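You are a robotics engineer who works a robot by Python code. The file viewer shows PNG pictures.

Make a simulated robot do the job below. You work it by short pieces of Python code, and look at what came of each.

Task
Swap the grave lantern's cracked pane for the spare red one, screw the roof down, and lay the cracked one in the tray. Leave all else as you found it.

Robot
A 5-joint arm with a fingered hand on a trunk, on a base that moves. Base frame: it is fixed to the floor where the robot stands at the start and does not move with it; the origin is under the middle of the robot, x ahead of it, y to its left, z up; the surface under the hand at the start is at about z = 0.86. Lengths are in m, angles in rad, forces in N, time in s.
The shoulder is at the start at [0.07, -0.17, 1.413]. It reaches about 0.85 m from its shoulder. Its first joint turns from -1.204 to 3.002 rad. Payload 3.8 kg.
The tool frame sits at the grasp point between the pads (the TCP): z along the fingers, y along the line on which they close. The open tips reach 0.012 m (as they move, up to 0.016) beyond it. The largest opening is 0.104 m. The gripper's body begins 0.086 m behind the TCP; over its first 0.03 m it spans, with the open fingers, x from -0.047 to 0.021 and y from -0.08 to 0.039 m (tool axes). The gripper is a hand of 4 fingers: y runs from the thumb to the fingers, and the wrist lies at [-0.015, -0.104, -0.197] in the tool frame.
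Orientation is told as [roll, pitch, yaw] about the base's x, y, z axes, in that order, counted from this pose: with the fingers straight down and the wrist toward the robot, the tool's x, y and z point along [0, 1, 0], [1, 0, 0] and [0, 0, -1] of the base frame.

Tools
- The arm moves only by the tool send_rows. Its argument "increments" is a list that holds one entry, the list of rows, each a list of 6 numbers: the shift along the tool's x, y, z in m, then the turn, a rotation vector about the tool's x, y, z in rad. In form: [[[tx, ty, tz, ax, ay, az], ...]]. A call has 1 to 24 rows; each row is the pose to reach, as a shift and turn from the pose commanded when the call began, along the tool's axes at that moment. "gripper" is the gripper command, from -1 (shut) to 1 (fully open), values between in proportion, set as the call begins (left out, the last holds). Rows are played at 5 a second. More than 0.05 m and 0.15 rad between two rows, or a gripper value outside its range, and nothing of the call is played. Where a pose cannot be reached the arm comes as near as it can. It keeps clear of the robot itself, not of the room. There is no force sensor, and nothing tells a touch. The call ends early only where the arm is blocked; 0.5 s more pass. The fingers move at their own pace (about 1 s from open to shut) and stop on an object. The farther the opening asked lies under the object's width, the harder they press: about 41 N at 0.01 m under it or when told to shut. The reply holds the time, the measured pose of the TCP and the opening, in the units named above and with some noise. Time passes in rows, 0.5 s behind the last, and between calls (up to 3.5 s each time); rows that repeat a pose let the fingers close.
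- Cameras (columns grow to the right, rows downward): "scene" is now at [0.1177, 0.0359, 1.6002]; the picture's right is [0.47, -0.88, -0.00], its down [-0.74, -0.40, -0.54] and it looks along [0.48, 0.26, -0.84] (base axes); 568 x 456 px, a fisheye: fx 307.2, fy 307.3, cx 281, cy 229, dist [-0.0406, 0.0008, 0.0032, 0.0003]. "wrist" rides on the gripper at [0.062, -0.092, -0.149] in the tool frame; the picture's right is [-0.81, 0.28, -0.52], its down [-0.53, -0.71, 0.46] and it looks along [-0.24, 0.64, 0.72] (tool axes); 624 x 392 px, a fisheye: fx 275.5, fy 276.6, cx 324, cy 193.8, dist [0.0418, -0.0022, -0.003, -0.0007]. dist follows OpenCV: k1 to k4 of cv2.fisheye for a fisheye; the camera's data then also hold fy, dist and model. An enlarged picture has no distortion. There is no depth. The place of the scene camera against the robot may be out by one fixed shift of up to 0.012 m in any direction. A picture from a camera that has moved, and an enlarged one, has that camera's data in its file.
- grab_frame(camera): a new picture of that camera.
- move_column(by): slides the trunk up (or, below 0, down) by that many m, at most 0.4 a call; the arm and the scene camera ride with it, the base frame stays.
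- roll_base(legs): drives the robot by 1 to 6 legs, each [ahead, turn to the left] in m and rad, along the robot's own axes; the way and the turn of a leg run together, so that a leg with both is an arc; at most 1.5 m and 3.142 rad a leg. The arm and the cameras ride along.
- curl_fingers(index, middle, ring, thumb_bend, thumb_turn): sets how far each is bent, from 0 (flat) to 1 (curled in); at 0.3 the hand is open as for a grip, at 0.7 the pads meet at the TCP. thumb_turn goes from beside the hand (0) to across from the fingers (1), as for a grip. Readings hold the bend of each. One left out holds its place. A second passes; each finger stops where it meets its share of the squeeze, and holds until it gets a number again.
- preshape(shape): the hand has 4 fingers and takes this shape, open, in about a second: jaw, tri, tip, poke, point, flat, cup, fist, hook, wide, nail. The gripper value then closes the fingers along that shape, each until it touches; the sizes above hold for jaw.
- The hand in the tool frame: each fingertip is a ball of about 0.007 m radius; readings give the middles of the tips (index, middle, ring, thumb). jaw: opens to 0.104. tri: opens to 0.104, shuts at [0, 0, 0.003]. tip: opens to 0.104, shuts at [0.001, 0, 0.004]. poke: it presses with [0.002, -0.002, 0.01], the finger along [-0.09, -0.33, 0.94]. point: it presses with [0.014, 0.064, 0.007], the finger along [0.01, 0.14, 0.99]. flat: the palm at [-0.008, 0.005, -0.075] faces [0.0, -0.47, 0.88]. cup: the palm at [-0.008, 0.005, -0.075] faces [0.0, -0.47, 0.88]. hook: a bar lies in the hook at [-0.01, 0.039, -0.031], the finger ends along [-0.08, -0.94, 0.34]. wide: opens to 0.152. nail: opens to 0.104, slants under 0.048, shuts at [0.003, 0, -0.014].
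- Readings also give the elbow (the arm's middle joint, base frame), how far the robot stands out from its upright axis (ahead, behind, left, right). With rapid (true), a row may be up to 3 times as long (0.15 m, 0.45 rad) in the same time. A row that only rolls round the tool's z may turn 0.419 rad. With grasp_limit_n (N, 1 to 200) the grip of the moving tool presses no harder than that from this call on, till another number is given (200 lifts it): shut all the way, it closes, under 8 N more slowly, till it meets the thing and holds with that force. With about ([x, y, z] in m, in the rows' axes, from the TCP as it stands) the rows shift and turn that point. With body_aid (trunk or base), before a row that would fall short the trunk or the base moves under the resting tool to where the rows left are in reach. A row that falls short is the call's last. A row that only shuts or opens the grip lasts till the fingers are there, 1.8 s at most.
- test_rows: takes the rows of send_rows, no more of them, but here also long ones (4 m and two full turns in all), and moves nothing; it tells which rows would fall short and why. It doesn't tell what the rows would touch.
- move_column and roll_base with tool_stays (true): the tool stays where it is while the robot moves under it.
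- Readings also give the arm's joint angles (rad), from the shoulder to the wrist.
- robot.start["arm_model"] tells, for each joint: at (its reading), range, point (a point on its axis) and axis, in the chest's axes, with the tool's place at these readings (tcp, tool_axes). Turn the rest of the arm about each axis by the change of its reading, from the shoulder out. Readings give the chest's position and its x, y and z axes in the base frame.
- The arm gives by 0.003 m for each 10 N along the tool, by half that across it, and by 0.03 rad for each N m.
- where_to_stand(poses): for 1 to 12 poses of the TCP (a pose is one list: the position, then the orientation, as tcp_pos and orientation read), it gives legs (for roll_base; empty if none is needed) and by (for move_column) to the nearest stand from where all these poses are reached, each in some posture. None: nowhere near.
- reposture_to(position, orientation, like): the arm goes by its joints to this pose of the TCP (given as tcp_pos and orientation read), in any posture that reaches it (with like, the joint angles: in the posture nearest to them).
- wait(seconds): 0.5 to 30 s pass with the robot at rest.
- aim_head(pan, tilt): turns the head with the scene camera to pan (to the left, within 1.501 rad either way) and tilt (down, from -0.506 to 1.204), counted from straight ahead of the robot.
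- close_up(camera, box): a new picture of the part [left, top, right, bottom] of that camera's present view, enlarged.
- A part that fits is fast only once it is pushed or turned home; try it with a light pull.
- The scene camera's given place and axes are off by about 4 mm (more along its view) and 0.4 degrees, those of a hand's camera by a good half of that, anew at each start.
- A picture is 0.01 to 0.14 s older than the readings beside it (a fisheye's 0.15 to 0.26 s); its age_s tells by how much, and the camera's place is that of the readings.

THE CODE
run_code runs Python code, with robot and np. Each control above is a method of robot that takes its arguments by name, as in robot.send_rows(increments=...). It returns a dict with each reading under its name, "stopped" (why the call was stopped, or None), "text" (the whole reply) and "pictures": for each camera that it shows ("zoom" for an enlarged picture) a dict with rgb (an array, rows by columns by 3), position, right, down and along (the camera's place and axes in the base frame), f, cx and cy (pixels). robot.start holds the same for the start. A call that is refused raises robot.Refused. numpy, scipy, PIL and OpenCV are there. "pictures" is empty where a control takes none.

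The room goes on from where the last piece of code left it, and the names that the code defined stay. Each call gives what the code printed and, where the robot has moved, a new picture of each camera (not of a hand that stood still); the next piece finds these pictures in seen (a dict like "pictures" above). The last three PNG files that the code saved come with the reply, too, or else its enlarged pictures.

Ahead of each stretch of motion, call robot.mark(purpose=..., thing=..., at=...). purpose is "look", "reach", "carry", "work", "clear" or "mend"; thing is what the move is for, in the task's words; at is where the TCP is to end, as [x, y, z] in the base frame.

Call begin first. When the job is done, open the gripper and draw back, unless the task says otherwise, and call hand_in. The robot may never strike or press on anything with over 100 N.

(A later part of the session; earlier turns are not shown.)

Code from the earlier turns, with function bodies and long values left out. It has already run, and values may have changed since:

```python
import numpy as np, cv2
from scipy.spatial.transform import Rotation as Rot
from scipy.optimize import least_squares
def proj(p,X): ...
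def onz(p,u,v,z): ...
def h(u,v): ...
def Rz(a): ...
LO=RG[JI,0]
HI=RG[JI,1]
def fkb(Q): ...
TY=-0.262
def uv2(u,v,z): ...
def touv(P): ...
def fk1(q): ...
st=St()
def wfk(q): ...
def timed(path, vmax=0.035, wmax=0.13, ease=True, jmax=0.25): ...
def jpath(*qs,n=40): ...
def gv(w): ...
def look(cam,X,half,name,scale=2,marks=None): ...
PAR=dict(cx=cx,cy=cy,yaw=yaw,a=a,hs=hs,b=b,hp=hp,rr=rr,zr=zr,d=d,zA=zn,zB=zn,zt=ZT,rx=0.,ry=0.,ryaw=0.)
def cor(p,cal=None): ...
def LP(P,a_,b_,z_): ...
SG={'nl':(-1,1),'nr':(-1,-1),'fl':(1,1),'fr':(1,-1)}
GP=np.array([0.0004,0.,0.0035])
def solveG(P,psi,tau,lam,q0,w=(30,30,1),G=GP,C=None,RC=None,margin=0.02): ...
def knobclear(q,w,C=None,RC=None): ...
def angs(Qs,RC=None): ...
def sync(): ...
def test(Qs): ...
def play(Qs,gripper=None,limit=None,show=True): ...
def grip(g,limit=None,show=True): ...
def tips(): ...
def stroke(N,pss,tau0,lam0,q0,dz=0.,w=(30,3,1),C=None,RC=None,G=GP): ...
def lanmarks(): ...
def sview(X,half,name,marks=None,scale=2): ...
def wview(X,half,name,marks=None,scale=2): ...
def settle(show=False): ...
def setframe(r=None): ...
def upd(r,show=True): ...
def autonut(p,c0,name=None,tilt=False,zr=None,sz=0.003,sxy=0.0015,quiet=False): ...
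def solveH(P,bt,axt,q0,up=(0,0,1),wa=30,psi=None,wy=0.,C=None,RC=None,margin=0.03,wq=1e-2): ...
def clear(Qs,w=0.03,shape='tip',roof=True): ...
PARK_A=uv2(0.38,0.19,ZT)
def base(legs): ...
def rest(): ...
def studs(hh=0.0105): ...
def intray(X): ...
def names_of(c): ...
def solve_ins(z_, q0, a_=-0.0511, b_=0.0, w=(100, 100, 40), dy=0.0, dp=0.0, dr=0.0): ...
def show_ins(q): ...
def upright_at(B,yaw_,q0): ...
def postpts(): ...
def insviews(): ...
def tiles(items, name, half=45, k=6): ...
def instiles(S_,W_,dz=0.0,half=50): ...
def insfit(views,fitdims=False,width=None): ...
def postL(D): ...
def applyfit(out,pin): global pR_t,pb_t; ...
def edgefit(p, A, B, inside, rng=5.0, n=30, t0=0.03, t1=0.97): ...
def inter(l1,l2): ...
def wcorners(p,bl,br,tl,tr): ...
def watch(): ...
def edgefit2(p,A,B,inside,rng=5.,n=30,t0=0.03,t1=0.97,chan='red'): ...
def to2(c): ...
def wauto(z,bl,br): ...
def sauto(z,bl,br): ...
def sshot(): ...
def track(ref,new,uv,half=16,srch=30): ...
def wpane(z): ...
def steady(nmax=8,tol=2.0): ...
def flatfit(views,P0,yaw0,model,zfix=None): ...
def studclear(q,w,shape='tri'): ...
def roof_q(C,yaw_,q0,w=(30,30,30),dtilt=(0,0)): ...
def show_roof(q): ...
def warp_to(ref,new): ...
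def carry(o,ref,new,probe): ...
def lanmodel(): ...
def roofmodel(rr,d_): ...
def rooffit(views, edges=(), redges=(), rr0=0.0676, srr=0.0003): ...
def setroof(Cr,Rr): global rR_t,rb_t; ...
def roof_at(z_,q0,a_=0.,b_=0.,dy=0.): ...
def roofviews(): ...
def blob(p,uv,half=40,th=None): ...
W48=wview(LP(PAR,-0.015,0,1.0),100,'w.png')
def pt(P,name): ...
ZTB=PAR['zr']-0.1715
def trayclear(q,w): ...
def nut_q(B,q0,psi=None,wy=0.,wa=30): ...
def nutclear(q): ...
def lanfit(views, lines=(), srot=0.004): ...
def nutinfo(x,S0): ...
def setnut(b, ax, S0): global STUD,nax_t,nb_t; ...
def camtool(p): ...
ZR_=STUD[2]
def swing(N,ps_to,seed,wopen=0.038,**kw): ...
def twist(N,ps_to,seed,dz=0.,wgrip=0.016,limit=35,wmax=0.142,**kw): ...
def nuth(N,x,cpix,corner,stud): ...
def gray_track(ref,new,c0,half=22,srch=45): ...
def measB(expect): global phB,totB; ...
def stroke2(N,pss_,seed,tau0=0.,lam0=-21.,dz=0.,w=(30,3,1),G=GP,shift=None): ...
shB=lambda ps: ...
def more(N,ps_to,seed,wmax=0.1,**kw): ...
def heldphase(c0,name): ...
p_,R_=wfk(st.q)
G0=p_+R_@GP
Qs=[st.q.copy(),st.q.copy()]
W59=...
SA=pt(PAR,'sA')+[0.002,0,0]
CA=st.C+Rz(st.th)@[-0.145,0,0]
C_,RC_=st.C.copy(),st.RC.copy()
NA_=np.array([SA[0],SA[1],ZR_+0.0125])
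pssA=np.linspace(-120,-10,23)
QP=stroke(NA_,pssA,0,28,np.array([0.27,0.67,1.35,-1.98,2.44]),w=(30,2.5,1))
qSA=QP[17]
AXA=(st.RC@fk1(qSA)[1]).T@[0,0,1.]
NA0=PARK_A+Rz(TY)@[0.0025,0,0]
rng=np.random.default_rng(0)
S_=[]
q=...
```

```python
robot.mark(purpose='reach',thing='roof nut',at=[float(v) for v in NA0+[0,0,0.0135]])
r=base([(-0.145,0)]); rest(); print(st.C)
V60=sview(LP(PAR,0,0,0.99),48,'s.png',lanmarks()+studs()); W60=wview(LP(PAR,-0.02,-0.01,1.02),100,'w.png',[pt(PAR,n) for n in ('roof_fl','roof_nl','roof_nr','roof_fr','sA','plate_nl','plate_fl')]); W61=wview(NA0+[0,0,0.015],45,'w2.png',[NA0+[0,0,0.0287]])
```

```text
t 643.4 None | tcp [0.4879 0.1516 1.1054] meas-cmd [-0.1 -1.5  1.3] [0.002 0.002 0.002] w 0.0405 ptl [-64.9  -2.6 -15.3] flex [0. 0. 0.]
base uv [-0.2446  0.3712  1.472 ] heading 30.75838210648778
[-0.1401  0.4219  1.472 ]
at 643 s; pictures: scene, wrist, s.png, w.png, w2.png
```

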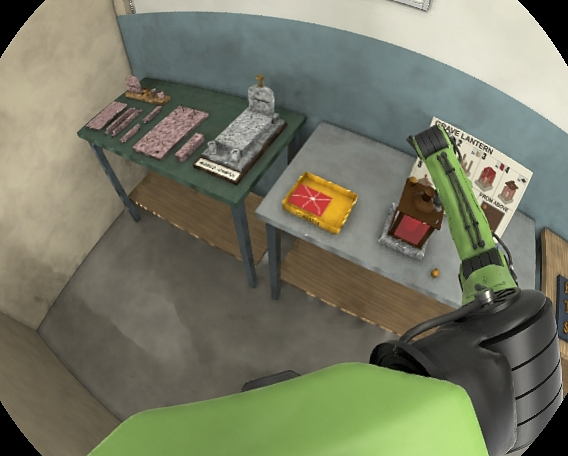

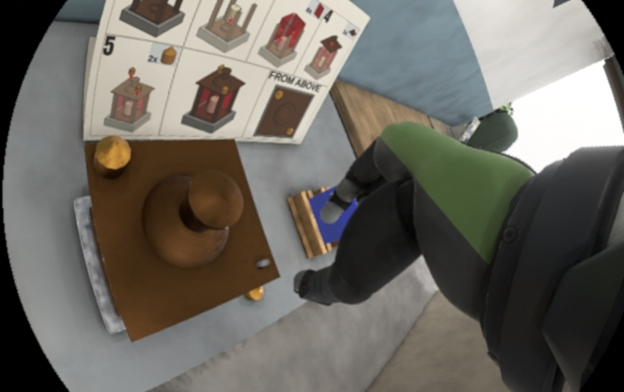

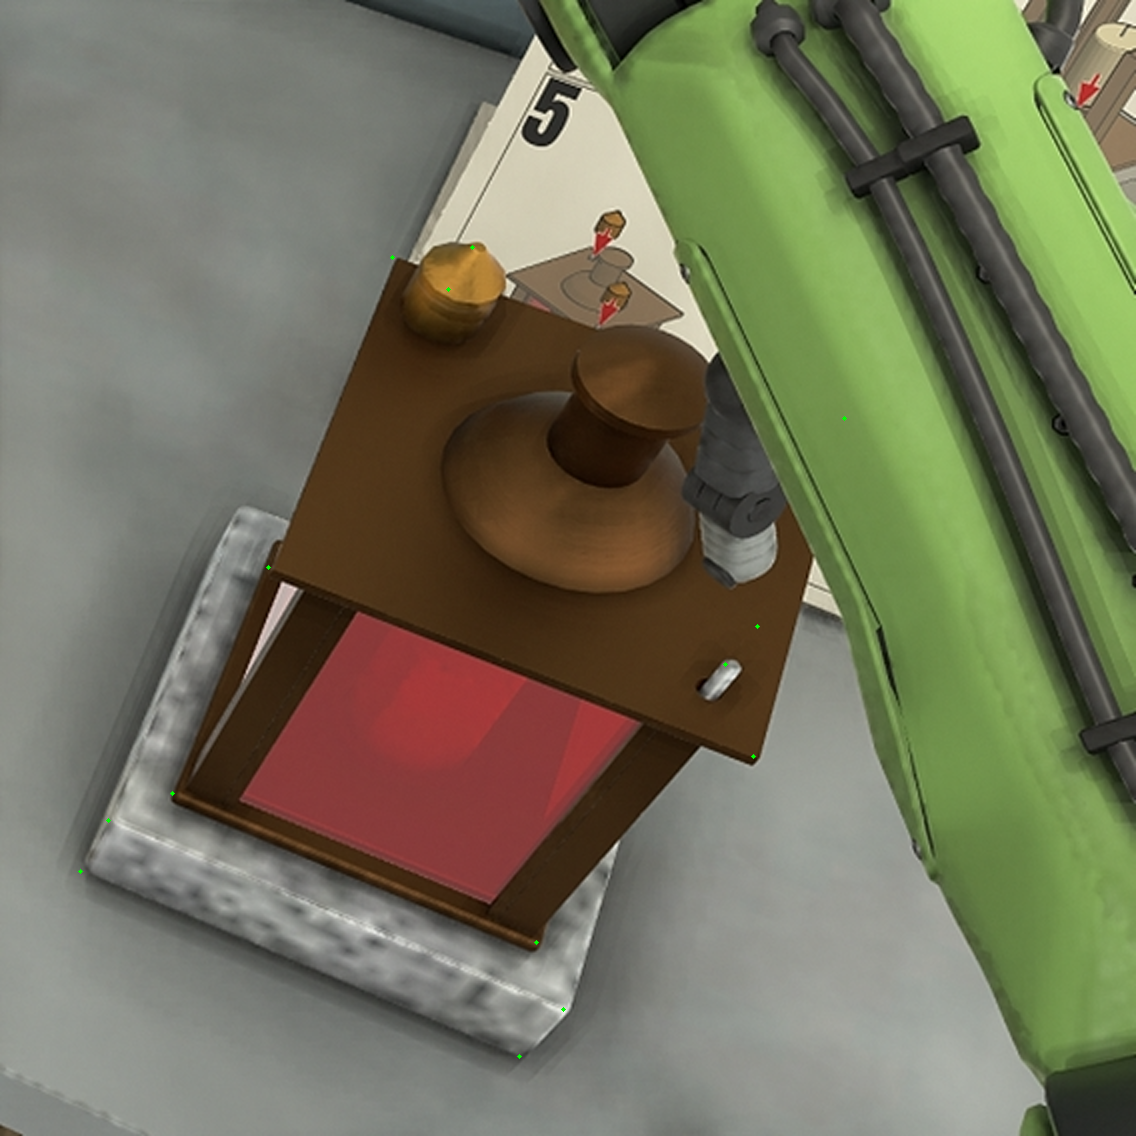

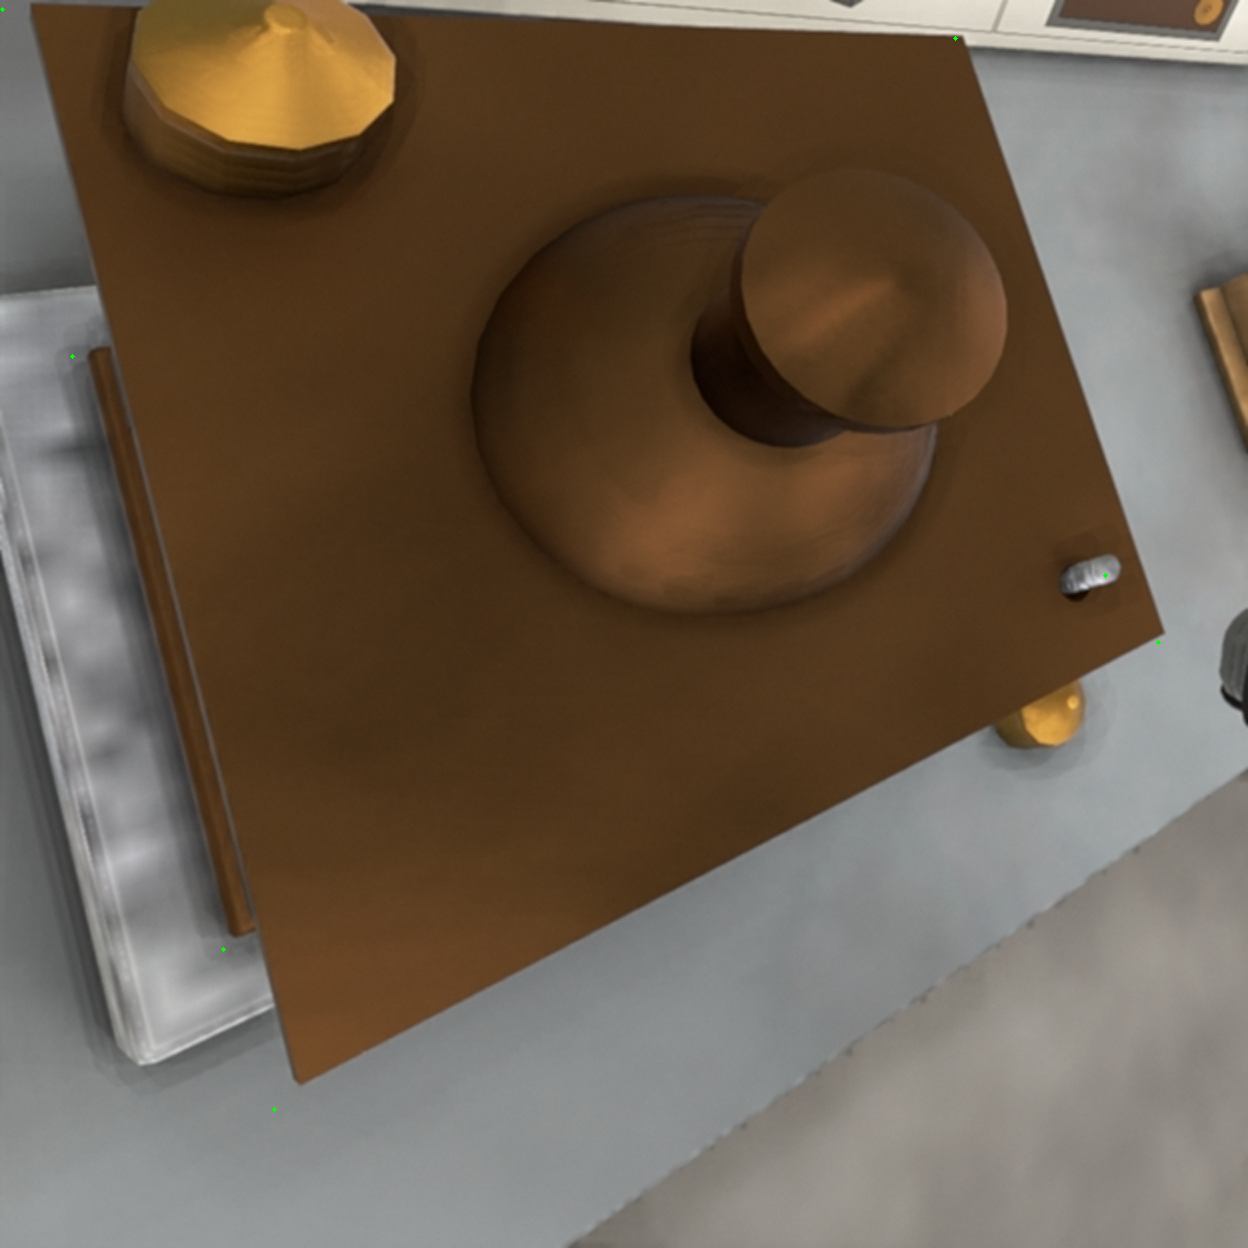

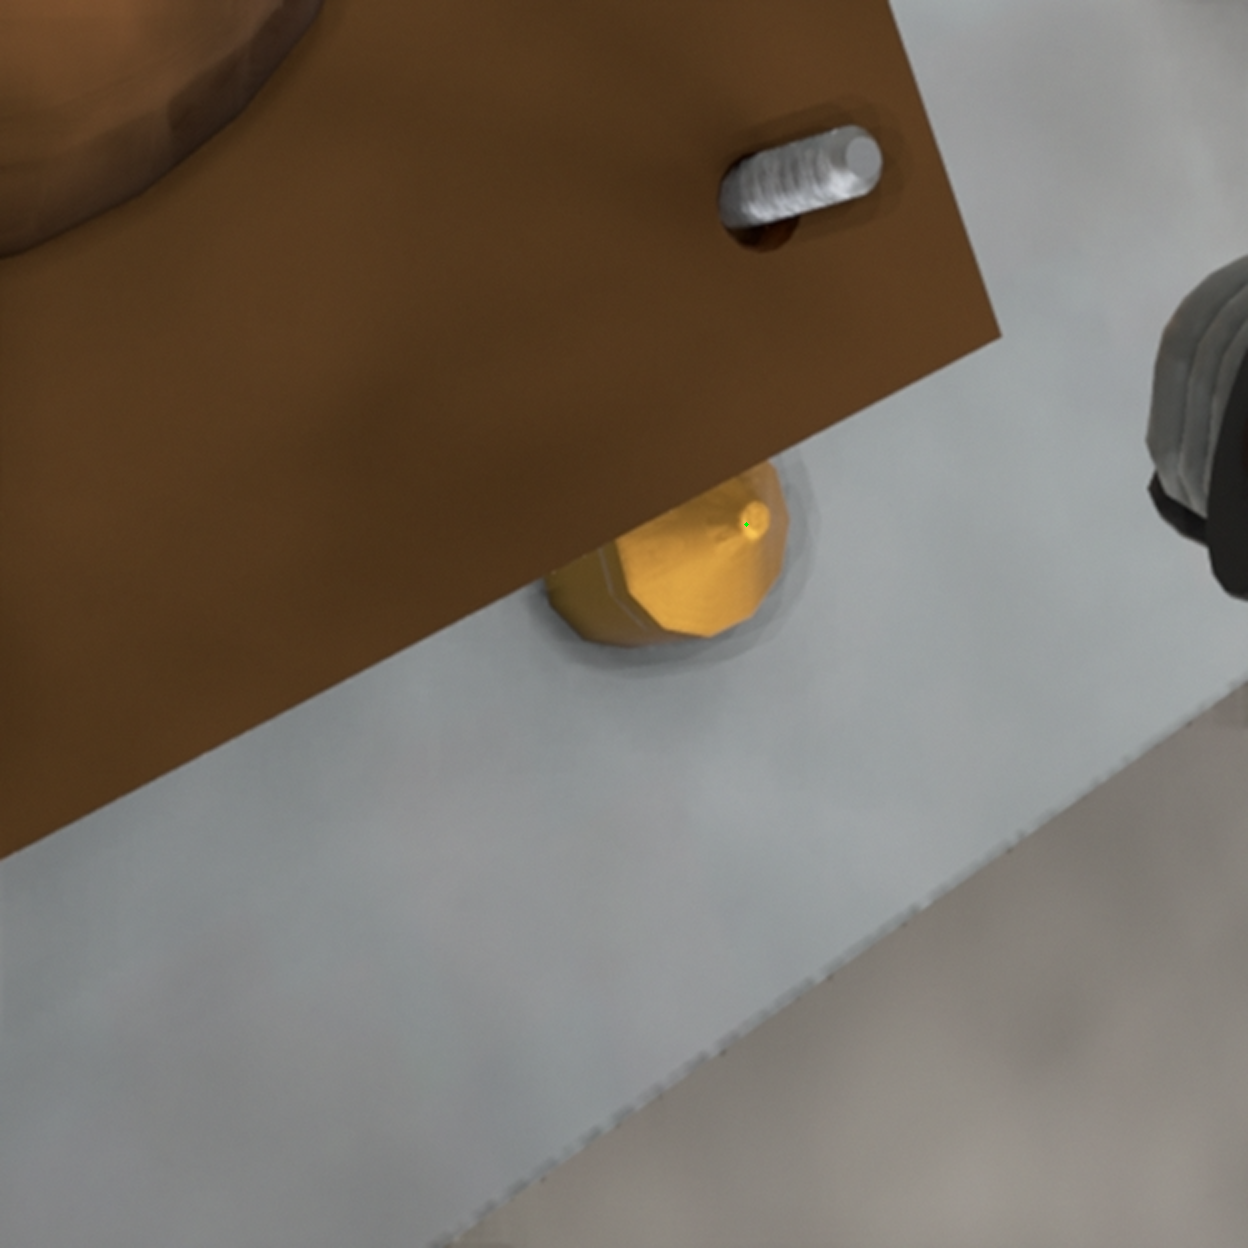

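```python
rr_=0.06755; RC4={n:np.array([s_[0]*rr_,s_[1]*rr_,0]) for n,s_ in SG.items()}
def roofpose(views,lines=(),extra=None,srot=0.004):
    # pose of the roof (its own frame) as one camera sees it
    O=LP(PAR,-0.0008,0.0006,PAR['zr']); Rl=Rz(PAR['yaw']+PAR['ryaw']); cams=[cor(p) for p,_ in views]; M=dict(RC4); M.update(extra or {})
    def T(X,y): return O+y[:3]+Rot.from_rotvec(y[3:6]).apply(Rl@np.array(X))
    def f(y):
        o=[]
        for j,(p,obs) in enumerate(views):
            for n,uv in obs.items(): o.append((np.array(proj(cams[j],T(M[n],y)))-np.array(h(*uv[:2])))/(uv[2] if len(uv)>2 else .4))
        for j,n1,n2,uv in lines:
            a=np.array(proj(cams[j],T(M[n1],y))); b=np.array(proj(cams[j],T(M[n1]*.7+M[n2]*.3,y))); t=(b-a)/np.linalg.norm(b-a); w=np.array(h(*uv[:2]))-a; o.append([(t[0]*w[1]-t[1]*w[0])/.4])
        return np.r_[np.concatenate(o),y[:3]/0.005,y[3:5]/srot,y[5]/0.01]
    s=least_squares(f,np.zeros(6),x_scale=1e-3); print('roof',np.round(s.x*1000,1),'res',np.round(s.fun[:-6],1),'sd',np.round(np.sqrt(np.diag(np.linalg.inv(s.jac.T@s.jac)))*1000,1))
    return T([0,0,0],s.x),Rot.from_rotvec(s.x[3:6]).as_matrix()@Rl
def ray_in(pose,p,uv):
    c=cor(p); o=np.array(c['position']); X=onz(c,*h(*uv),1.0); O,R=pose; d_=R.T@(X-o); return R.T@(o-O),d_/np.linalg.norm(d_)
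p60=roofpose([(W60,dict(fl=(33,2),fr=(964,38),nr=(1165,633),nl=(300,1085))),(W61,dict(nr=(1001,336)))],[(1,'nr','nl',(1,859)),(1,'nr','fr',(888,1))])
p59=roofpose([(W59,dict(fl=(295,268),nr=(1075,697),nl=(611,1240)))],[(0,'fl','fr',(791,90)),(0,'nr','fr',(853,98))])
pv60=roofpose([(V60,dict(fl=(395,258),nl=(270,567),nr=(756,759)))],[(0,'nr','fr',(812,560))])
p48=roofpose([(W48,dict(nl=(258,599),nr=(1011,926)))],[(0,'nl','fl',(680,0)),(0,'fl','fr',(724,0)),(0,'fl','fr',(1148,263)),(0,'nr','fr',(1089,612))])
rays=[ray_in(p60,W61,(863,158)),ray_in(p59,W59,(1055,651)),ray_in(pv60,V60,(733,667)),ray_in(p48,W48,(999,773))]
for o,d_ in rays: print([np.round((o+d_*(z_-o[2])/d_[2])[:2]*1000,2) for z_ in (0.011,0.012,0.013)])
A_=sum(np.eye(3)-np.outer(d_,d_) for o,d_ in rays[:3]); STA=np.linalg.solve(A_,sum((np.eye(3)-np.outer(d_,d_))@o for o,d_ in rays[:3])); print('stud A in roof frame',STA*1000)
o,d_=ray_in(p60,W61,(759,205)); print('hole',(o+d_*(-o[2])/d_[2])*1000)
NT=onz(cor(W61),*h(754,520),p60[0][2]-0.170+0.0287); print(NT,NA0,p60[0])
```

```text
roof [ 0.2 -2.7  0.1  4.4  1.8 -2.2] res [-0.2  0.3 -1.  -2.5  0.5  1.1  0.8 -0.4  0.4  1.2 -0.6  0.3] sd [0.  0.  0.1 1.9 1.7 0.5]
roof [ 2.1 -0.6 -0.8 -3.7  0.8  2.6] res [-0.5  0.2 -0.8  1.5  0.8 -0.5  0.9 -0.5] sd [0.1 0.1 0.2 1.4 1.8 1. ]
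roof [-2.7  0.2  2.7  0.6  2.7 -4.3] res [ 1.  -0.2 -0.4  0.6  0.6 -0.1  1.1] sd [0.8 0.4 0.9 2.8 2.6 1.9]
roof [ 2.  -2.  -1.1  4.2 -5.2 -0. ] res [ 1.  -0.9 -0.6  0.9  1.7 -1.5  0.5 -1.1] sd [0.1 0.1 0.2 3.  2.2 1. ]
[array([-50.  , -52.34]), array([-49.93, -51.58]), array([-49.85, -50.83])]
[array([-50.58, -52.7 ]), array([-49.96, -51.41]), array([-49.33, -50.12])]
[array([-49.77, -52.56]), array([-50.71, -52.28]), array([-51.64, -52.  ])]
[array([-49.4 , -51.93]), array([-49.63, -51.43]), array([-49.86, -50.93])]
stud A in roof frame [-50.1576 -52.271   11.3407]
hole [-50.9179 -50.6205   0.    ]
[0.4187 0.084  0.8895] [0.4187 0.0844 0.8597] [0.546  0.1899 1.0308]
at 643 s; pictures: none, as the robot has not moved
```

```python
STA=np.array([-0.04995,-0.0516,0.012]); SAw=p60[0]+p60[1]@STA; ZR_=p60[0][2]; print(SAw)
off_=p60[0]-LP(PAR,-0.0008,0.0006,PAR['zr']); PAR['cx']+=off_[0]; PAR['cy']+=off_[1]
pssA=np.linspace(-120,-15,22); QP=stroke(np.array([SAw[0],SAw[1],ZR_+0.0125]),pssA,0,28,QP[0],w=(30,2.5,1)); SEEDA=(pssA.copy(),QP.copy()); print(angs(QP)[::3].round(1).tolist())
qSA=stroke2(np.array([SAw[0],SAw[1],ZR_+0.0135]),[-36.],SEEDA,0,28,w=(30,2.5,1))[0]; AXA=(st.RC@fk1(qSA)[1]).T@[0,0,1.]
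NA0=np.array([NT[0],NT[1],ZR_-0.171])
qk=solveH(NA0+[0,0,0.0108],GP,AXA,S_[0]); qk0=solveH(NA0+[0,0,0.017],GP,AXA,qk); qk1=solveH(NA0+[0,0,0.05],GP,AXA,qk0); qk2=solveH(NA0+[0,0.005,0.15],GP,AXA,qk1,wa=1)
for q in (st.q,qk2,qk1,qk0,qk): print(np.round(q,3),angs([q])[0].round(1),np.round(touv(wfk(q)[0]),3))
path=jpath(st.q,qk2,qk1,qk0); Qs=timed(path,0.033,0.125); print(len(Qs),test(Qs[:24]))
for q in Qs: print(np.round(touv(wfk(q)[0]),3),angs([q])[0].round(0),clear([q],0.044),round(knobclear(q,0.044),3))
```

```text
[0.4846 0.1526 1.0427]
[[-120.0, 2.4, 21.4], [-105.0, 1.5, 24.4], [-90.0, -0.2, 28.5], [-75.0, -1.5, 33.3], [-60.0, -1.3, 35.7], [-45.0, -0.6, 33.3], [-30.0, 0.1, 27.4], [-15.0, 1.0, 26.3]]
[ 0.294  0.771  1.493 -1.987  1.275] [-64.9  -2.7 -15.2] [0.429 0.274 1.104]
[-0.795  1.277  1.166  0.499  1.947] [ 4.6 -0.2 29.8] [0.382 0.192 1.013]
[-0.55   0.906  1.183 -0.034  1.951] [-29.   -0.2  29.8] [0.382 0.188 0.913]
[-0.437  0.799  1.065 -0.047  1.876] [-34.   -0.2  29.8] [0.382 0.188 0.88 ]
[-0.415  0.781  1.036 -0.041  1.861] [-34.6  -0.2  29.8] [0.382 0.188 0.873]
22 every row is in reach
[0.44  0.263 1.099] [-63.  -5. -14.] {'lantern': 0.054, 'rack': 0.223, 'card': 0.285, 'table': 0.225} 0.046
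[0.462 0.242 1.088] [-60.  -9. -10.] {'lantern': 0.042, 'rack': 0.202, 'card': 0.259, 'table': 0.213} 0.042
[0.485 0.223 1.079] [-56. -13.  -7.] {'lantern': 0.034, 'rack': 0.185, 'card': 0.233, 'table': 0.202} 0.048
[0.504 0.207 1.072] [-51. -16.  -4.] {'lantern': 0.037, 'rack': 0.172, 'card': 0.212, 'table': 0.193} 0.058
[0.519 0.196 1.066] [-46. -19.  -2.] {'lantern': 0.044, 'rack': 0.166, 'card': 0.195, 'table': 0.186} 0.07
[0.528 0.19  1.06 ] [-40. -20.   1.] {'lantern': 0.049, 'rack': 0.162, 'card': 0.183, 'table': 0.179} 0.072
[0.533 0.188 1.054] [-35. -21.   3.] {'lantern': 0.052, 'rack': 0.155, 'card': 0.176, 'table': 0.173} 0.077
[0.531 0.188 1.048] [-29. -21.   5.] {'lantern': 0.053, 'rack': 0.15, 'card': 0.174, 'table': 0.167} 0.086
[0.524 0.19  1.041] [-23. -20.   7.] {'lantern': 0.054, 'rack': 0.145, 'card': 0.177, 'table': 0.16} 0.087
[0.511 0.193 1.033] [-18. -18.  10.] {'lantern': 0.053, 'rack': 0.137, 'card': 0.184, 'table': 0.154} 0.086
[0.494 0.196 1.027] [-13. -16.  13.] {'lantern': 0.05, 'rack': 0.128, 'card': 0.196, 'table': 0.148} 0.087
[0.472 0.198 1.021] [ -8. -13.  16.] {'lantern': 0.045, 'rack': 0.12, 'card': 0.211, 'table': 0.143} 0.081
[0.447 0.198 1.016] [-4. -9. 20.] {'lantern': 0.042, 'rack': 0.111, 'card': 0.229, 'table': 0.141} 0.075
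[0.42  0.197 1.013] [ 0. -5. 24.] {'lantern': 0.041, 'rack': 0.103, 'card': 0.25, 'table': 0.14} 0.076
[0.391 0.194 1.012] [ 4. -1. 28.] {'lantern': 0.042, 'rack': 0.097, 'card': 0.273, 'table': 0.141} 0.085
[0.387 0.185 1.   ] [-0. -1. 29.] {'lantern': 0.054, 'rack': 0.084, 'card': 0.268, 'table': 0.129} 0.098
[0.392 0.174 0.982] [-7. -1. 27.] {'lantern': 0.068, 'rack': 0.068, 'card': 0.253, 'table': 0.111} 0.114
[0.394 0.167 0.963] [-14.  -2.  26.] {'lantern': 0.08, 'rack': 0.056, 'card': 0.241, 'table': 0.091} 0.131
[0.391 0.165 0.942] [-21.  -2.  26.] {'lantern': 0.085, 'rack': 0.051, 'card': 0.232, 'table': 0.07} 0.146
[0.385 0.177 0.919] [-27.  -1.  28.] {'lantern': 0.073, 'rack': 0.063, 'card': 0.228, 'table': 0.048} 0.151
[0.382 0.191 0.895] [-32.  -0.  30.] {'lantern': 0.058, 'rack': 0.067, 'card': 0.221, 'table': 0.025} 0.155
[0.382 0.188 0.88 ] [-34.  -0.  30.] {'lantern': 0.063, 'rack': 0.057, 'card': 0.214, 'table': 0.009} 0.165
at 643 s; pictures: scene, wrist
```

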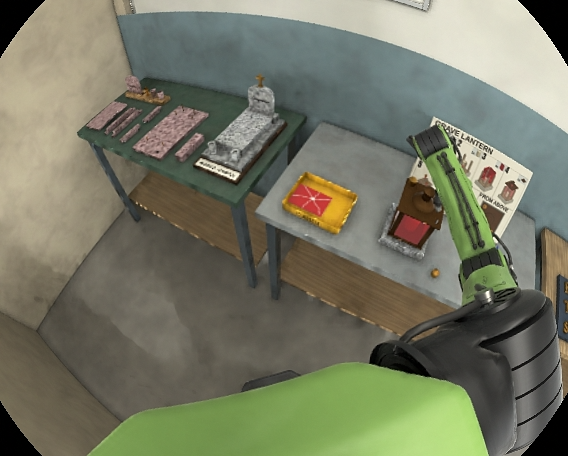

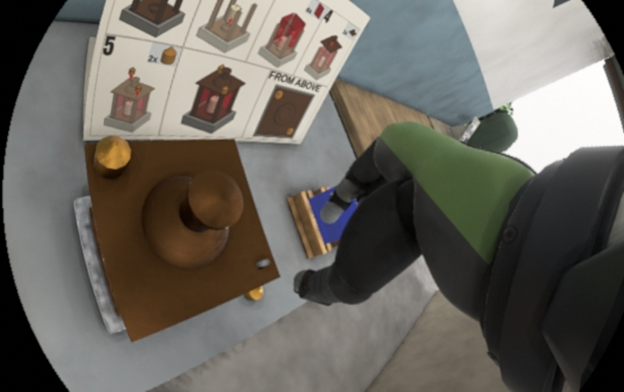

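```python
from scipy.interpolate import PchipInterpolator
def curve(qa,qb,via,G=GP,n=24,up=None,wu=0.):
    pa=wfk(qa)[0]+wfk(qa)[1]@G; pb=wfk(qb)[0]+wfk(qb)[1]@G; W_=np.array([pa]+list(via)+[pb]); s=np.r_[0,np.cumsum(np.linalg.norm(np.diff(W_,axis=0),axis=1))]; X=PchipInterpolator(s/s[-1],W_)(np.linspace(0,1,n+1))
    def f(v):
        Q_=np.r_[[qa],v.reshape(-1,5),[qb]]; p,R,_,_=fkb(Q_); Pw=st.C+(p+R@G)@st.RC.T
        o=[((Pw-X)[1:-1]*100).ravel(),np.diff(Q_,axis=0).ravel(),3*np.diff(Q_,2,axis=0).ravel()]
        if up is not None: o.append((wu*((R@up)@st.RC.T)[1:-1,:2]).ravel())
        return np.concatenate(o)
    v0=np.linspace(qa,qb,n+1)[1:-1].ravel(); s=least_squares(f,v0,bounds=(np.tile(LO+.015,n-1),np.tile(HI-.015,n-1)),max_nfev=40); return np.r_[[qa],s.x.reshape(-1,5),[qb]]
path=curve(st.q,qk0,[uv2(0.405,0.225,1.065),uv2(0.387,0.195,0.985),NA0+[0,0,0.06]]); Qs=timed(path,0.033,0.125); print(len(Qs),test(Qs[:24]))
for q in Qs: print(np.round(q,2),np.round(touv(wfk(q)[0]),3),angs([q])[0].round(0),clear([q],0.044),round(knobclear(q,0.044),3))
```

```text
13 every row is in reach
[ 0.22  0.79  1.55 -1.96  1.29] [0.423 0.262 1.098] [-62.  -5. -15.] {'lantern': 0.054, 'rack': 0.222, 'card': 0.299, 'table': 0.225} 0.06
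[ 0.06  0.84  1.65 -1.88  1.33] [0.413 0.241 1.084] [-57.  -9. -15.] {'lantern': 0.042, 'rack': 0.201, 'card': 0.298, 'table': 0.209} 0.077
[-0.09  0.88  1.72 -1.76  1.38] [0.405 0.226 1.068] [-51. -12. -15.] {'lantern': 0.036, 'rack': 0.184, 'card': 0.296, 'table': 0.191} 0.087
[-0.23  0.92  1.76 -1.61  1.43] [0.398 0.214 1.048] [-44. -13. -15.] {'lantern': 0.04, 'rack': 0.168, 'card': 0.289, 'table': 0.17} 0.088
[-0.36  0.95  1.76 -1.43  1.49] [0.392 0.204 1.023] [-38. -13. -13.] {'lantern': 0.052, 'rack': 0.154, 'card': 0.281, 'table': 0.146} 0.092
[-0.46  0.98  1.72 -1.22  1.55] [0.388 0.197 0.997] [-33. -11. -10.] {'lantern': 0.048, 'rack': 0.14, 'card': 0.27, 'table': 0.121} 0.092
[-0.54  0.99  1.66 -1.01  1.61] [0.385 0.193 0.974] [-29. -10.  -5.] {'lantern': 0.045, 'rack': 0.126, 'card': 0.26, 'table': 0.098} 0.096
[-0.57  0.99  1.58 -0.8   1.67] [0.383 0.191 0.952] [-27.  -8.   1.] {'lantern': 0.052, 'rack': 0.115, 'card': 0.25, 'table': 0.077} 0.104
[-0.58  0.96  1.48 -0.6   1.73] [0.382 0.189 0.933] [-27.  -6.   7.] {'lantern': 0.061, 'rack': 0.101, 'card': 0.241, 'table': 0.059} 0.115
[-0.55  0.92  1.37 -0.43  1.77] [0.382 0.188 0.917] [-28.  -4.  14.] {'lantern': 0.063, 'rack': 0.091, 'card': 0.232, 'table': 0.043} 0.127
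[-0.52  0.88  1.26 -0.27  1.82] [0.382 0.188 0.901] [-30.  -3.  21.] {'lantern': 0.061, 'rack': 0.081, 'card': 0.225, 'table': 0.029} 0.141
[-0.47  0.83  1.13 -0.12  1.86] [0.382 0.188 0.887] [-33.  -1.  27.] {'lantern': 0.062, 'rack': 0.065, 'card': 0.217, 'table': 0.016} 0.157
[-0.44  0.8   1.06 -0.05  1.88] [0.382 0.188 0.88 ] [-34.  -0.  30.] {'lantern': 0.063, 'rack': 0.057, 'card': 0.214, 'table': 0.009} 0.165
at 643 s; pictures: scene, wrist
```

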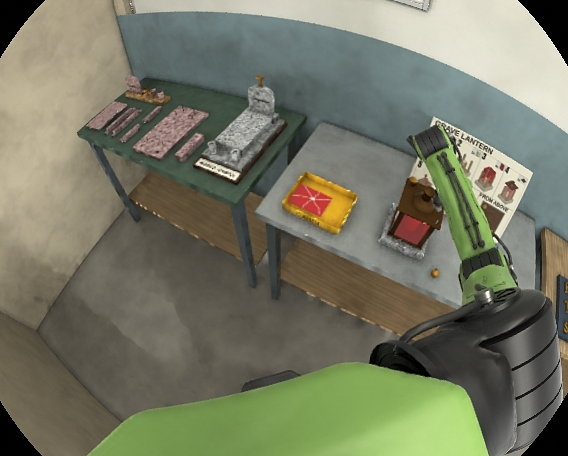

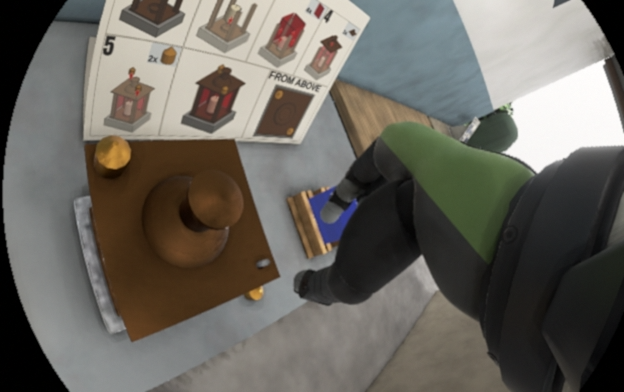

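```python
play(Qs,gripper=gv(0.045)); settle(True); print(tips())
N62=look('wrist',NA0+[0,0,0.012],45,'nb.png',1); x=autonut(N62,NA0+[0,0,0.018],'nb.png',zr=NA0[2])
P_,R_=camtool(N62); g=x[:3].copy(); g[2]=(P_+R_@GP)[2]; print('by camera place',np.round(R_.T@(g-P_)*1000,1),(x[2]-g[2])*1000)
```

```text
t 646.4 None | tcp [0.4187 0.0823 0.8781] meas-cmd [ 1.1  0.1 -1.5] [ 0.005  0.006 -0.001] w 0.0443 ptl [-34.    0.3  29.8] flex [0.5 0.3 0. ]
t 646.9 None | tcp [0.4186 0.0821 0.8787] meas-cmd [ 1.  -0.1 -0.9] [ 0.003  0.005 -0.001] w 0.0443 ptl [-34.    0.2  29.8] flex [2.2 2.1 2. ]
index [0.0003 0.0303 0.004 ] thumb [ 0.0004 -0.031   0.0028] mid [ 0.0003 -0.0003  0.0034]
  rim [0.4208 0.0844 0.8772] over roof 17.4 phase 11.2 tilt  score -3.86 | in tool [0.0013 0.0006 0.004 ] rim over grip 1.3
by camera place [1.5 0.8 4.1] 1.3081664095661028
at 647 s; pictures: scene, wrist, nb.png
```

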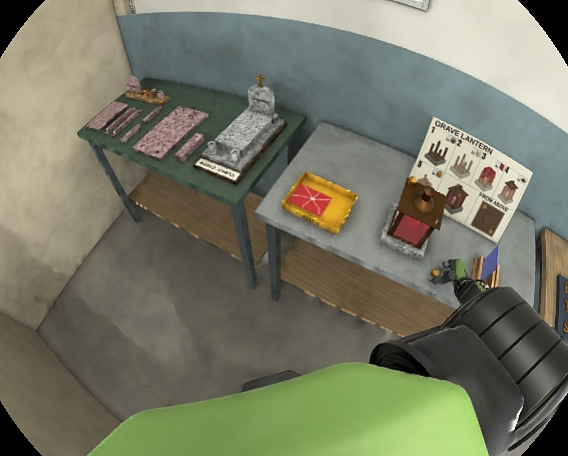

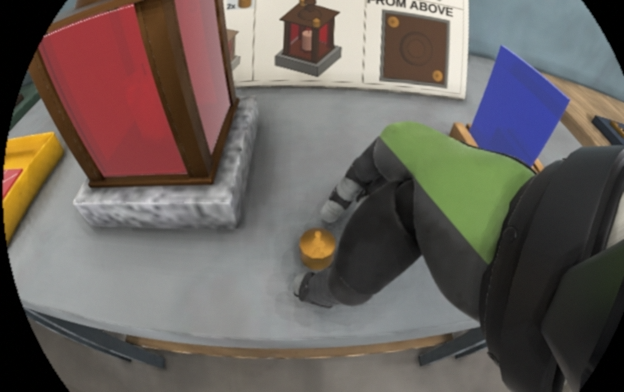

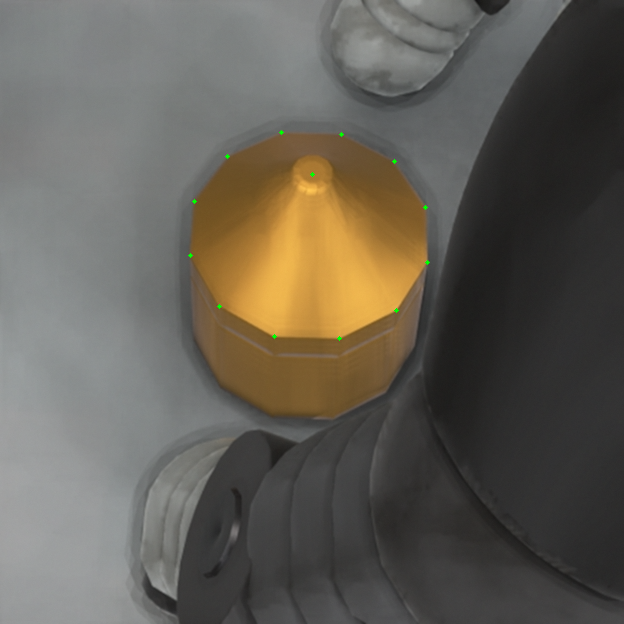

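```python
p_,R_=wfk(st.q); dW=R_@np.array([0.0009,0.0010,0.0005]); dW[2]=-0.0058
qk=solveH(p_+R_@GP+dW,GP,AXA,st.q); play([(st.q+qk)/2,qk],gripper=gv(0.036)); grip(gv(0.016),35); print(tips())
nax_t=AXA.copy(); nb_t=GP-AXA*0.0108
p_,R_=wfk(st.q); Bn=p_+R_@nb_t
c5=nut_q(SAw+[0,0,0.007],qSA,psi=np.radians(-36),wy=3); print(np.round(c5,2),angs([c5]).round(1))
path=curve(st.q,c5,[Bn+[0,0,0.05],Bn+Rz(TY)@[0.005,0.015,0.15],SAw+Rz(TY)@[-0.02,-0.04,0.028],SAw+[0,0,0.02]],G=nb_t,up=nax_t,wu=0.6); Qs=timed(path,0.028,0.11); print(len(Qs),test(Qs[:24]))
for q in Qs: print(np.round(q,2),np.round(touv(wfk(q)[0]+wfk(q)[1]@nb_t),3),angs([q])[0].round(0),clear([q],0.02)['lantern'],clear([q],0.02)['rack'],round(knobclear(q,0.02),3),nutclear(q),round(np.degrees(np.arccos((wfk(q)[1]@nax_t)[2])),1))
```

```text
t 647.7 None | tcp [0.4189 0.0825 0.8747] meas-cmd [-0.  -0.   0.9] [0.002 0.003 0.002] w 0.0323 ptl [-34.8   0.1  29.7] flex [2.1 2.2 2. ]
t 648.8 None | tcp [0.4192 0.0829 0.8744] meas-cmd [0.3 0.4 0.6] [0.002 0.003 0.002] w 0.0188 ptl [-34.8   0.1  29.7] flex [2.3 2.1 1.9]
index [0.0007 0.0162 0.0035] thumb [-0.0009 -0.0149  0.0018] mid [-0.0001  0.0006  0.0027]
[-0.93  1.6   1.79 -0.73  2.92] [[-45.1  -0.3  29.8]]
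13 every row is in reach
[-0.46  0.82  1.13 -0.14  1.95] [0.384 0.19  0.873] [-37.   1.  29.] 0.058 0.061 0.162 0.05 1.2
[-0.56  0.91  1.31 -0.32  2.12] [0.384 0.19  0.9  ] [-42.   3.  28.] 0.058 0.076 0.153 0.051 3.1
[-0.64  0.99  1.46 -0.5   2.3 ] [0.384 0.191 0.926] [-48.   3.  27.] 0.062 0.08 0.147 0.057 4.0
[-0.7   1.08  1.6  -0.69  2.46] [0.385 0.194 0.952] [-54.   2.  27.] 0.057 0.091 0.133 0.054 3.5
[-0.75  1.15  1.71 -0.85  2.61] [0.386 0.198 0.978] [-59.   0.  28.] 0.051 0.109 0.119 0.049 2.0
[-0.78  1.22  1.81 -1.01  2.75] [0.388 0.204 1.004] [-64.  -2.  30.] 0.045 0.128 0.106 0.043 1.6
[-0.81  1.29  1.89 -1.13  2.84] [0.392 0.21  1.03 ] [-67.  -4.  31.] 0.038 0.146 0.098 0.036 4.4
[-0.83  1.36  1.95 -1.22  2.91] [0.398 0.219 1.054] [-67.  -7.  33.] 0.039 0.165 0.092 0.035 7.5
[-0.86  1.46  1.96 -1.22  2.95] [0.409 0.234 1.071] [-64.  -9.  33.] 0.043 0.184 0.082 0.037 9.2
[-0.87  1.51  1.93 -1.09  2.95] [0.419 0.253 1.069] [-58.  -6.  33.] 0.039 0.194 0.066 0.03 7.1
[-0.88  1.55  1.88 -0.95  2.95] [0.426 0.269 1.066] [-53.  -4.  32.] 0.037 0.203 0.051 0.027 4.9
[-0.91  1.58  1.82 -0.81  2.93] [0.429 0.273 1.056] [-48.  -2.  31.] 0.028 0.199 0.04 0.017 2.0
[-0.93  1.6   1.79 -0.73  2.92] [0.429 0.273 1.05 ] [-45.  -0.  30.] 0.022 0.195 0.035 0.011 0.2
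at 649 s; pictures: scene, wrist
```

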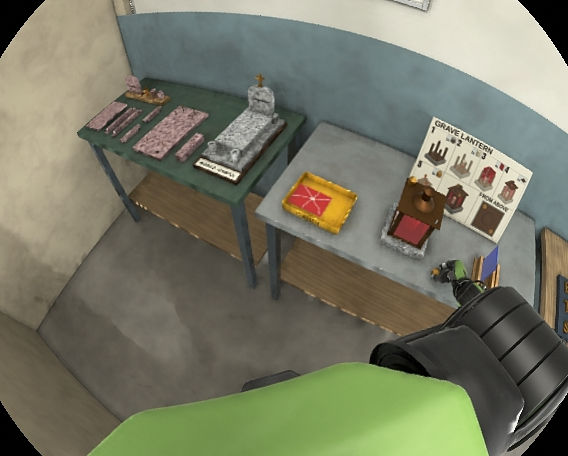

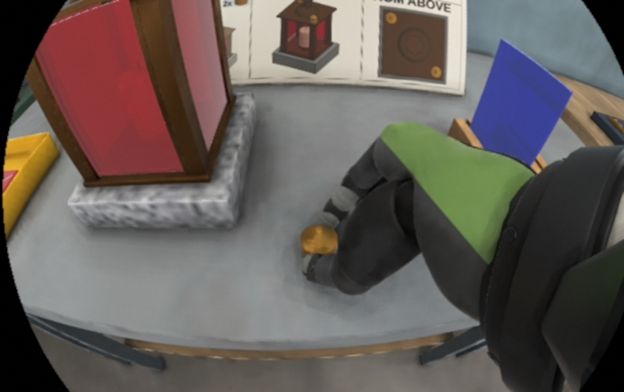

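```python
robot.mark(purpose='carry',thing='roof nut',at=[float(v) for v in SAw+[0,0,0.005]])
play(Qs); settle(True); print(tips())
N63=wview(SAw+[0,0,0.008],45,'w.png'); W63=wview(LP(PAR,-0.01,0.0,1.03),125,'w2.png'); V63=sview(SAw,25,'s.png')
```

```text
t 651.5 None | tcp [0.4718 0.1384 1.0816] meas-cmd [-11.3 -12.8  18.2] [-0.044 -0.104 -0.207] w 0.02 ptl [-57.2  -6.   32.9] flex [ 2.2  1.  -0.6]
!! time_s: 651.5
tcp_pos: [0.4718, 0.1384, 1.0816]
orientation: [0.574, -0.105, -0.998]
gripper_width: 0.02
shape: tip
bend: [0.63, 1.0, 1.0, 0.62, 1.0]
fingertips: [[0.001, 0.0167, 0.0041], [-0.009, -0.0025, -0.0592], [-0.0246, -0.0034, -0.0662], [0.0012, -0.0159, 0.0025]]
joint angles: [-0.915, 1.56, 0.0, 1.922, 0.0, -1.063, 3.014]
elbow: [0.1968, 0.0309, 1.4451]
out of reach, approached as far as the arm can: row 11 (row 11: joint 5 at its end (1 is at the shoulder); short by 0.012 m and 0.087 rad)
joints allow a turn about the tool's z of: [0.0, 0.0]
trunk travel left (down, up): [-0.925, 0.015]
robot x, y, heading: [-0.1361, 0.4258, 0.54]
stands out: [0.392, 0.272, 0.309, 0.596]
chest position: [-0.1379, 0.4229, 1.4714]
chest axes: [[0.8594, 0.5114, 0.0002], [-0.5114, 0.8594, 0.0004], [0.0, -0.0004, 1.0]]
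head pan, tilt: [-0.302, 1.002]
Traceback (most recent call last):
  File "code187", line 2, in <module>
    play(Qs); settle(True); print(tips())
    ~~~~^^^^
  File "code33", line 18, in play
    print('!!',r['text']); sync(); raise RuntimeError('stopped')
                                   ^^^^^^^^^^^^^^^^^^^^^^^^^^^^^
RuntimeError: stopped
at 651 s; pictures: scene, wrist
```

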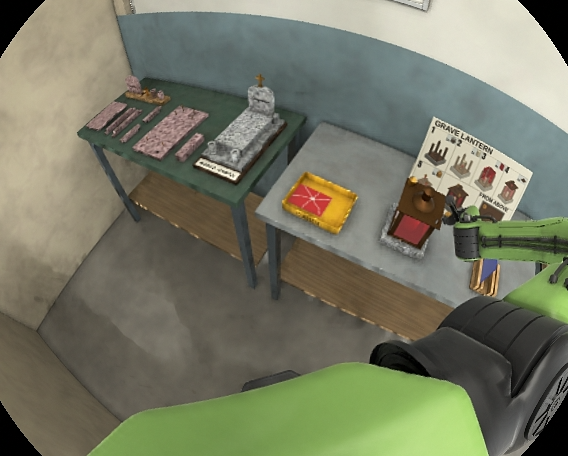

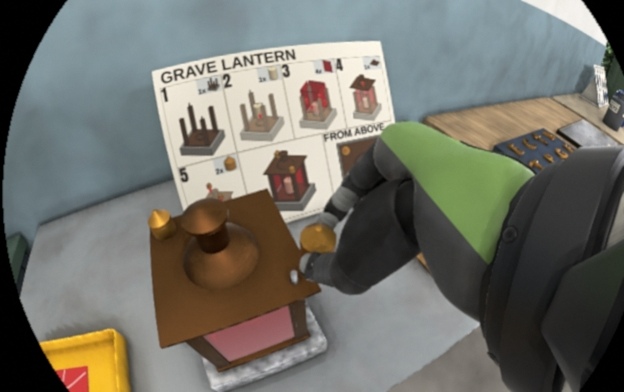

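```python
settle(True); print(st.Pc,st.P,np.round(st.qm,3))
def fitq(P,R,q0):
    def f(q): p,Rr=wfk(q); return np.r_[(p-P)*1000,Rot.from_matrix(Rr@R.T).as_rotvec()*200,(q-q0)*3]
    s=least_squares(f,q0); print('fit',np.round(s.x,3),np.round(s.fun[:6],1)); return s.x
qc=fitq(st.Pc,st.Rc,st.qm); qm_=fitq(st.P,st.R,st.qm); p_,R_=wfk(st.qm); print('fk of readings - measured',np.round((p_-st.P)*1000,1),np.round(Rot.from_matrix(R_@st.R.T).as_rotvec(),3))
for z_ in (0.019,0.016,0.0145,0.012,0.008,0.003):
    row=[]
    for q0 in (qSA,QP[7]):
        q=nut_q(SAw+[0,0,z_-0.012],q0); row.append((np.round(q,2).tolist(),angs([q])[0].round(1).tolist()))
    print(z_,row)
```

```text
t 652.0 None | tcp [0.4718 0.1384 1.0815] meas-cmd [ 1.5 -0.8  0.5] [ 0.001 -0.003 -0.003] w 0.0199 ptl [-57.3  -6.   32.9] flex [ 2.3  0.9 -0.6]
[0.4703 0.1392 1.081 ] [0.4718 0.1384 1.0815] [-0.915  1.56   1.922 -1.063  3.014]
fit [-0.829  1.464  1.915 -1.059  2.882] [-0.2 -0.1 -0.   0.1 -0.5  0.3]
fit [-0.824  1.46   1.911 -1.058  2.879] [-0.2 -0.1 -0.   0.1 -0.6  0.3]
fk of readings - measured [-3.1 -0.2  0.7] [0. 0. 0.]
0.019 [([-0.94, 1.62, 1.79, -0.74, 2.95], [-45.6, -0.2, 29.8]), ([-0.08, 0.81, 1.74, -1.7, 2.4], [-93.7, -0.2, 29.8])]
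0.016 [([-0.88, 1.54, 1.77, -0.69, 2.83], [-43.1, -0.2, 29.8]), ([-0.09, 0.81, 1.74, -1.68, 2.4], [-92.8, -0.2, 29.8])]
0.0145 [([-0.87, 1.52, 1.76, -0.67, 2.79], [-42.2, -0.2, 29.8]), ([-0.1, 0.81, 1.74, -1.67, 2.39], [-92.3, -0.2, 29.8])]
0.012 [([-0.84, 1.48, 1.75, -0.64, 2.73], [-40.9, -0.2, 29.8]), ([-0.1, 0.81, 1.74, -1.66, 2.39], [-91.5, -0.2, 29.8])]
0.008 [([-0.81, 1.44, 1.72, -0.6, 2.66], [-38.8, -0.2, 29.8]), ([-0.12, 0.81, 1.74, -1.63, 2.38], [-90.2, -0.2, 29.8])]
0.003 [([-0.78, 1.4, 1.69, -0.54, 2.58], [-36.1, -0.2, 29.8]), ([-0.13, 0.82, 1.73, -1.59, 2.38], [-88.4, -0.2, 29.8])]
at 652 s; pictures: scene, wrist
```

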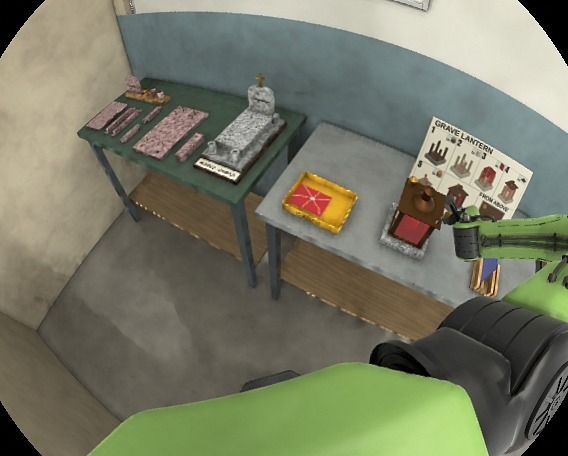

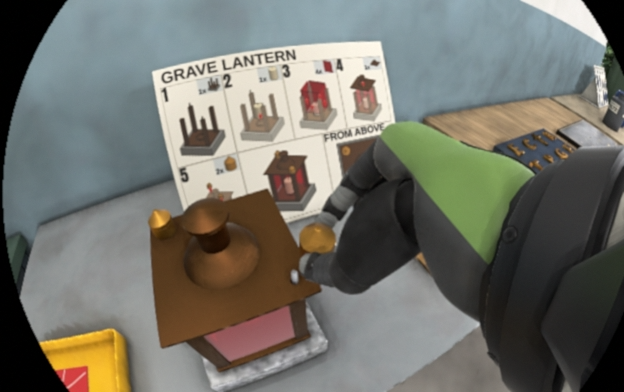

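```python
setframe(); sync(); upd(st.r); p_,R_=wfk(st.qm); print('fk of readings - measured',np.round((p_-st.P)*1000,1),'- commanded',np.round((p_-st.Pc)*1000,1))
W63=wview(LP(PAR,-0.005,0.0,1.03),100,'w2.png'); N63=wview(st.P+st.R@GP,45,'w.png')
```

```text
t 652.0 None | tcp [0.4718 0.1384 1.0815] meas-cmd [ 1.2 -1.   0.5] [ 0.001 -0.003 -0.003] w 0.0199 ptl [-57.3  -6.   32.9] flex [0. 0. 0.]
fk of readings - measured [-0.9  0.7 -0.1] - commanded [ 0.2 -0.3  0.3]
at 652 s; pictures: scene, wrist, w2.png, w.png
```

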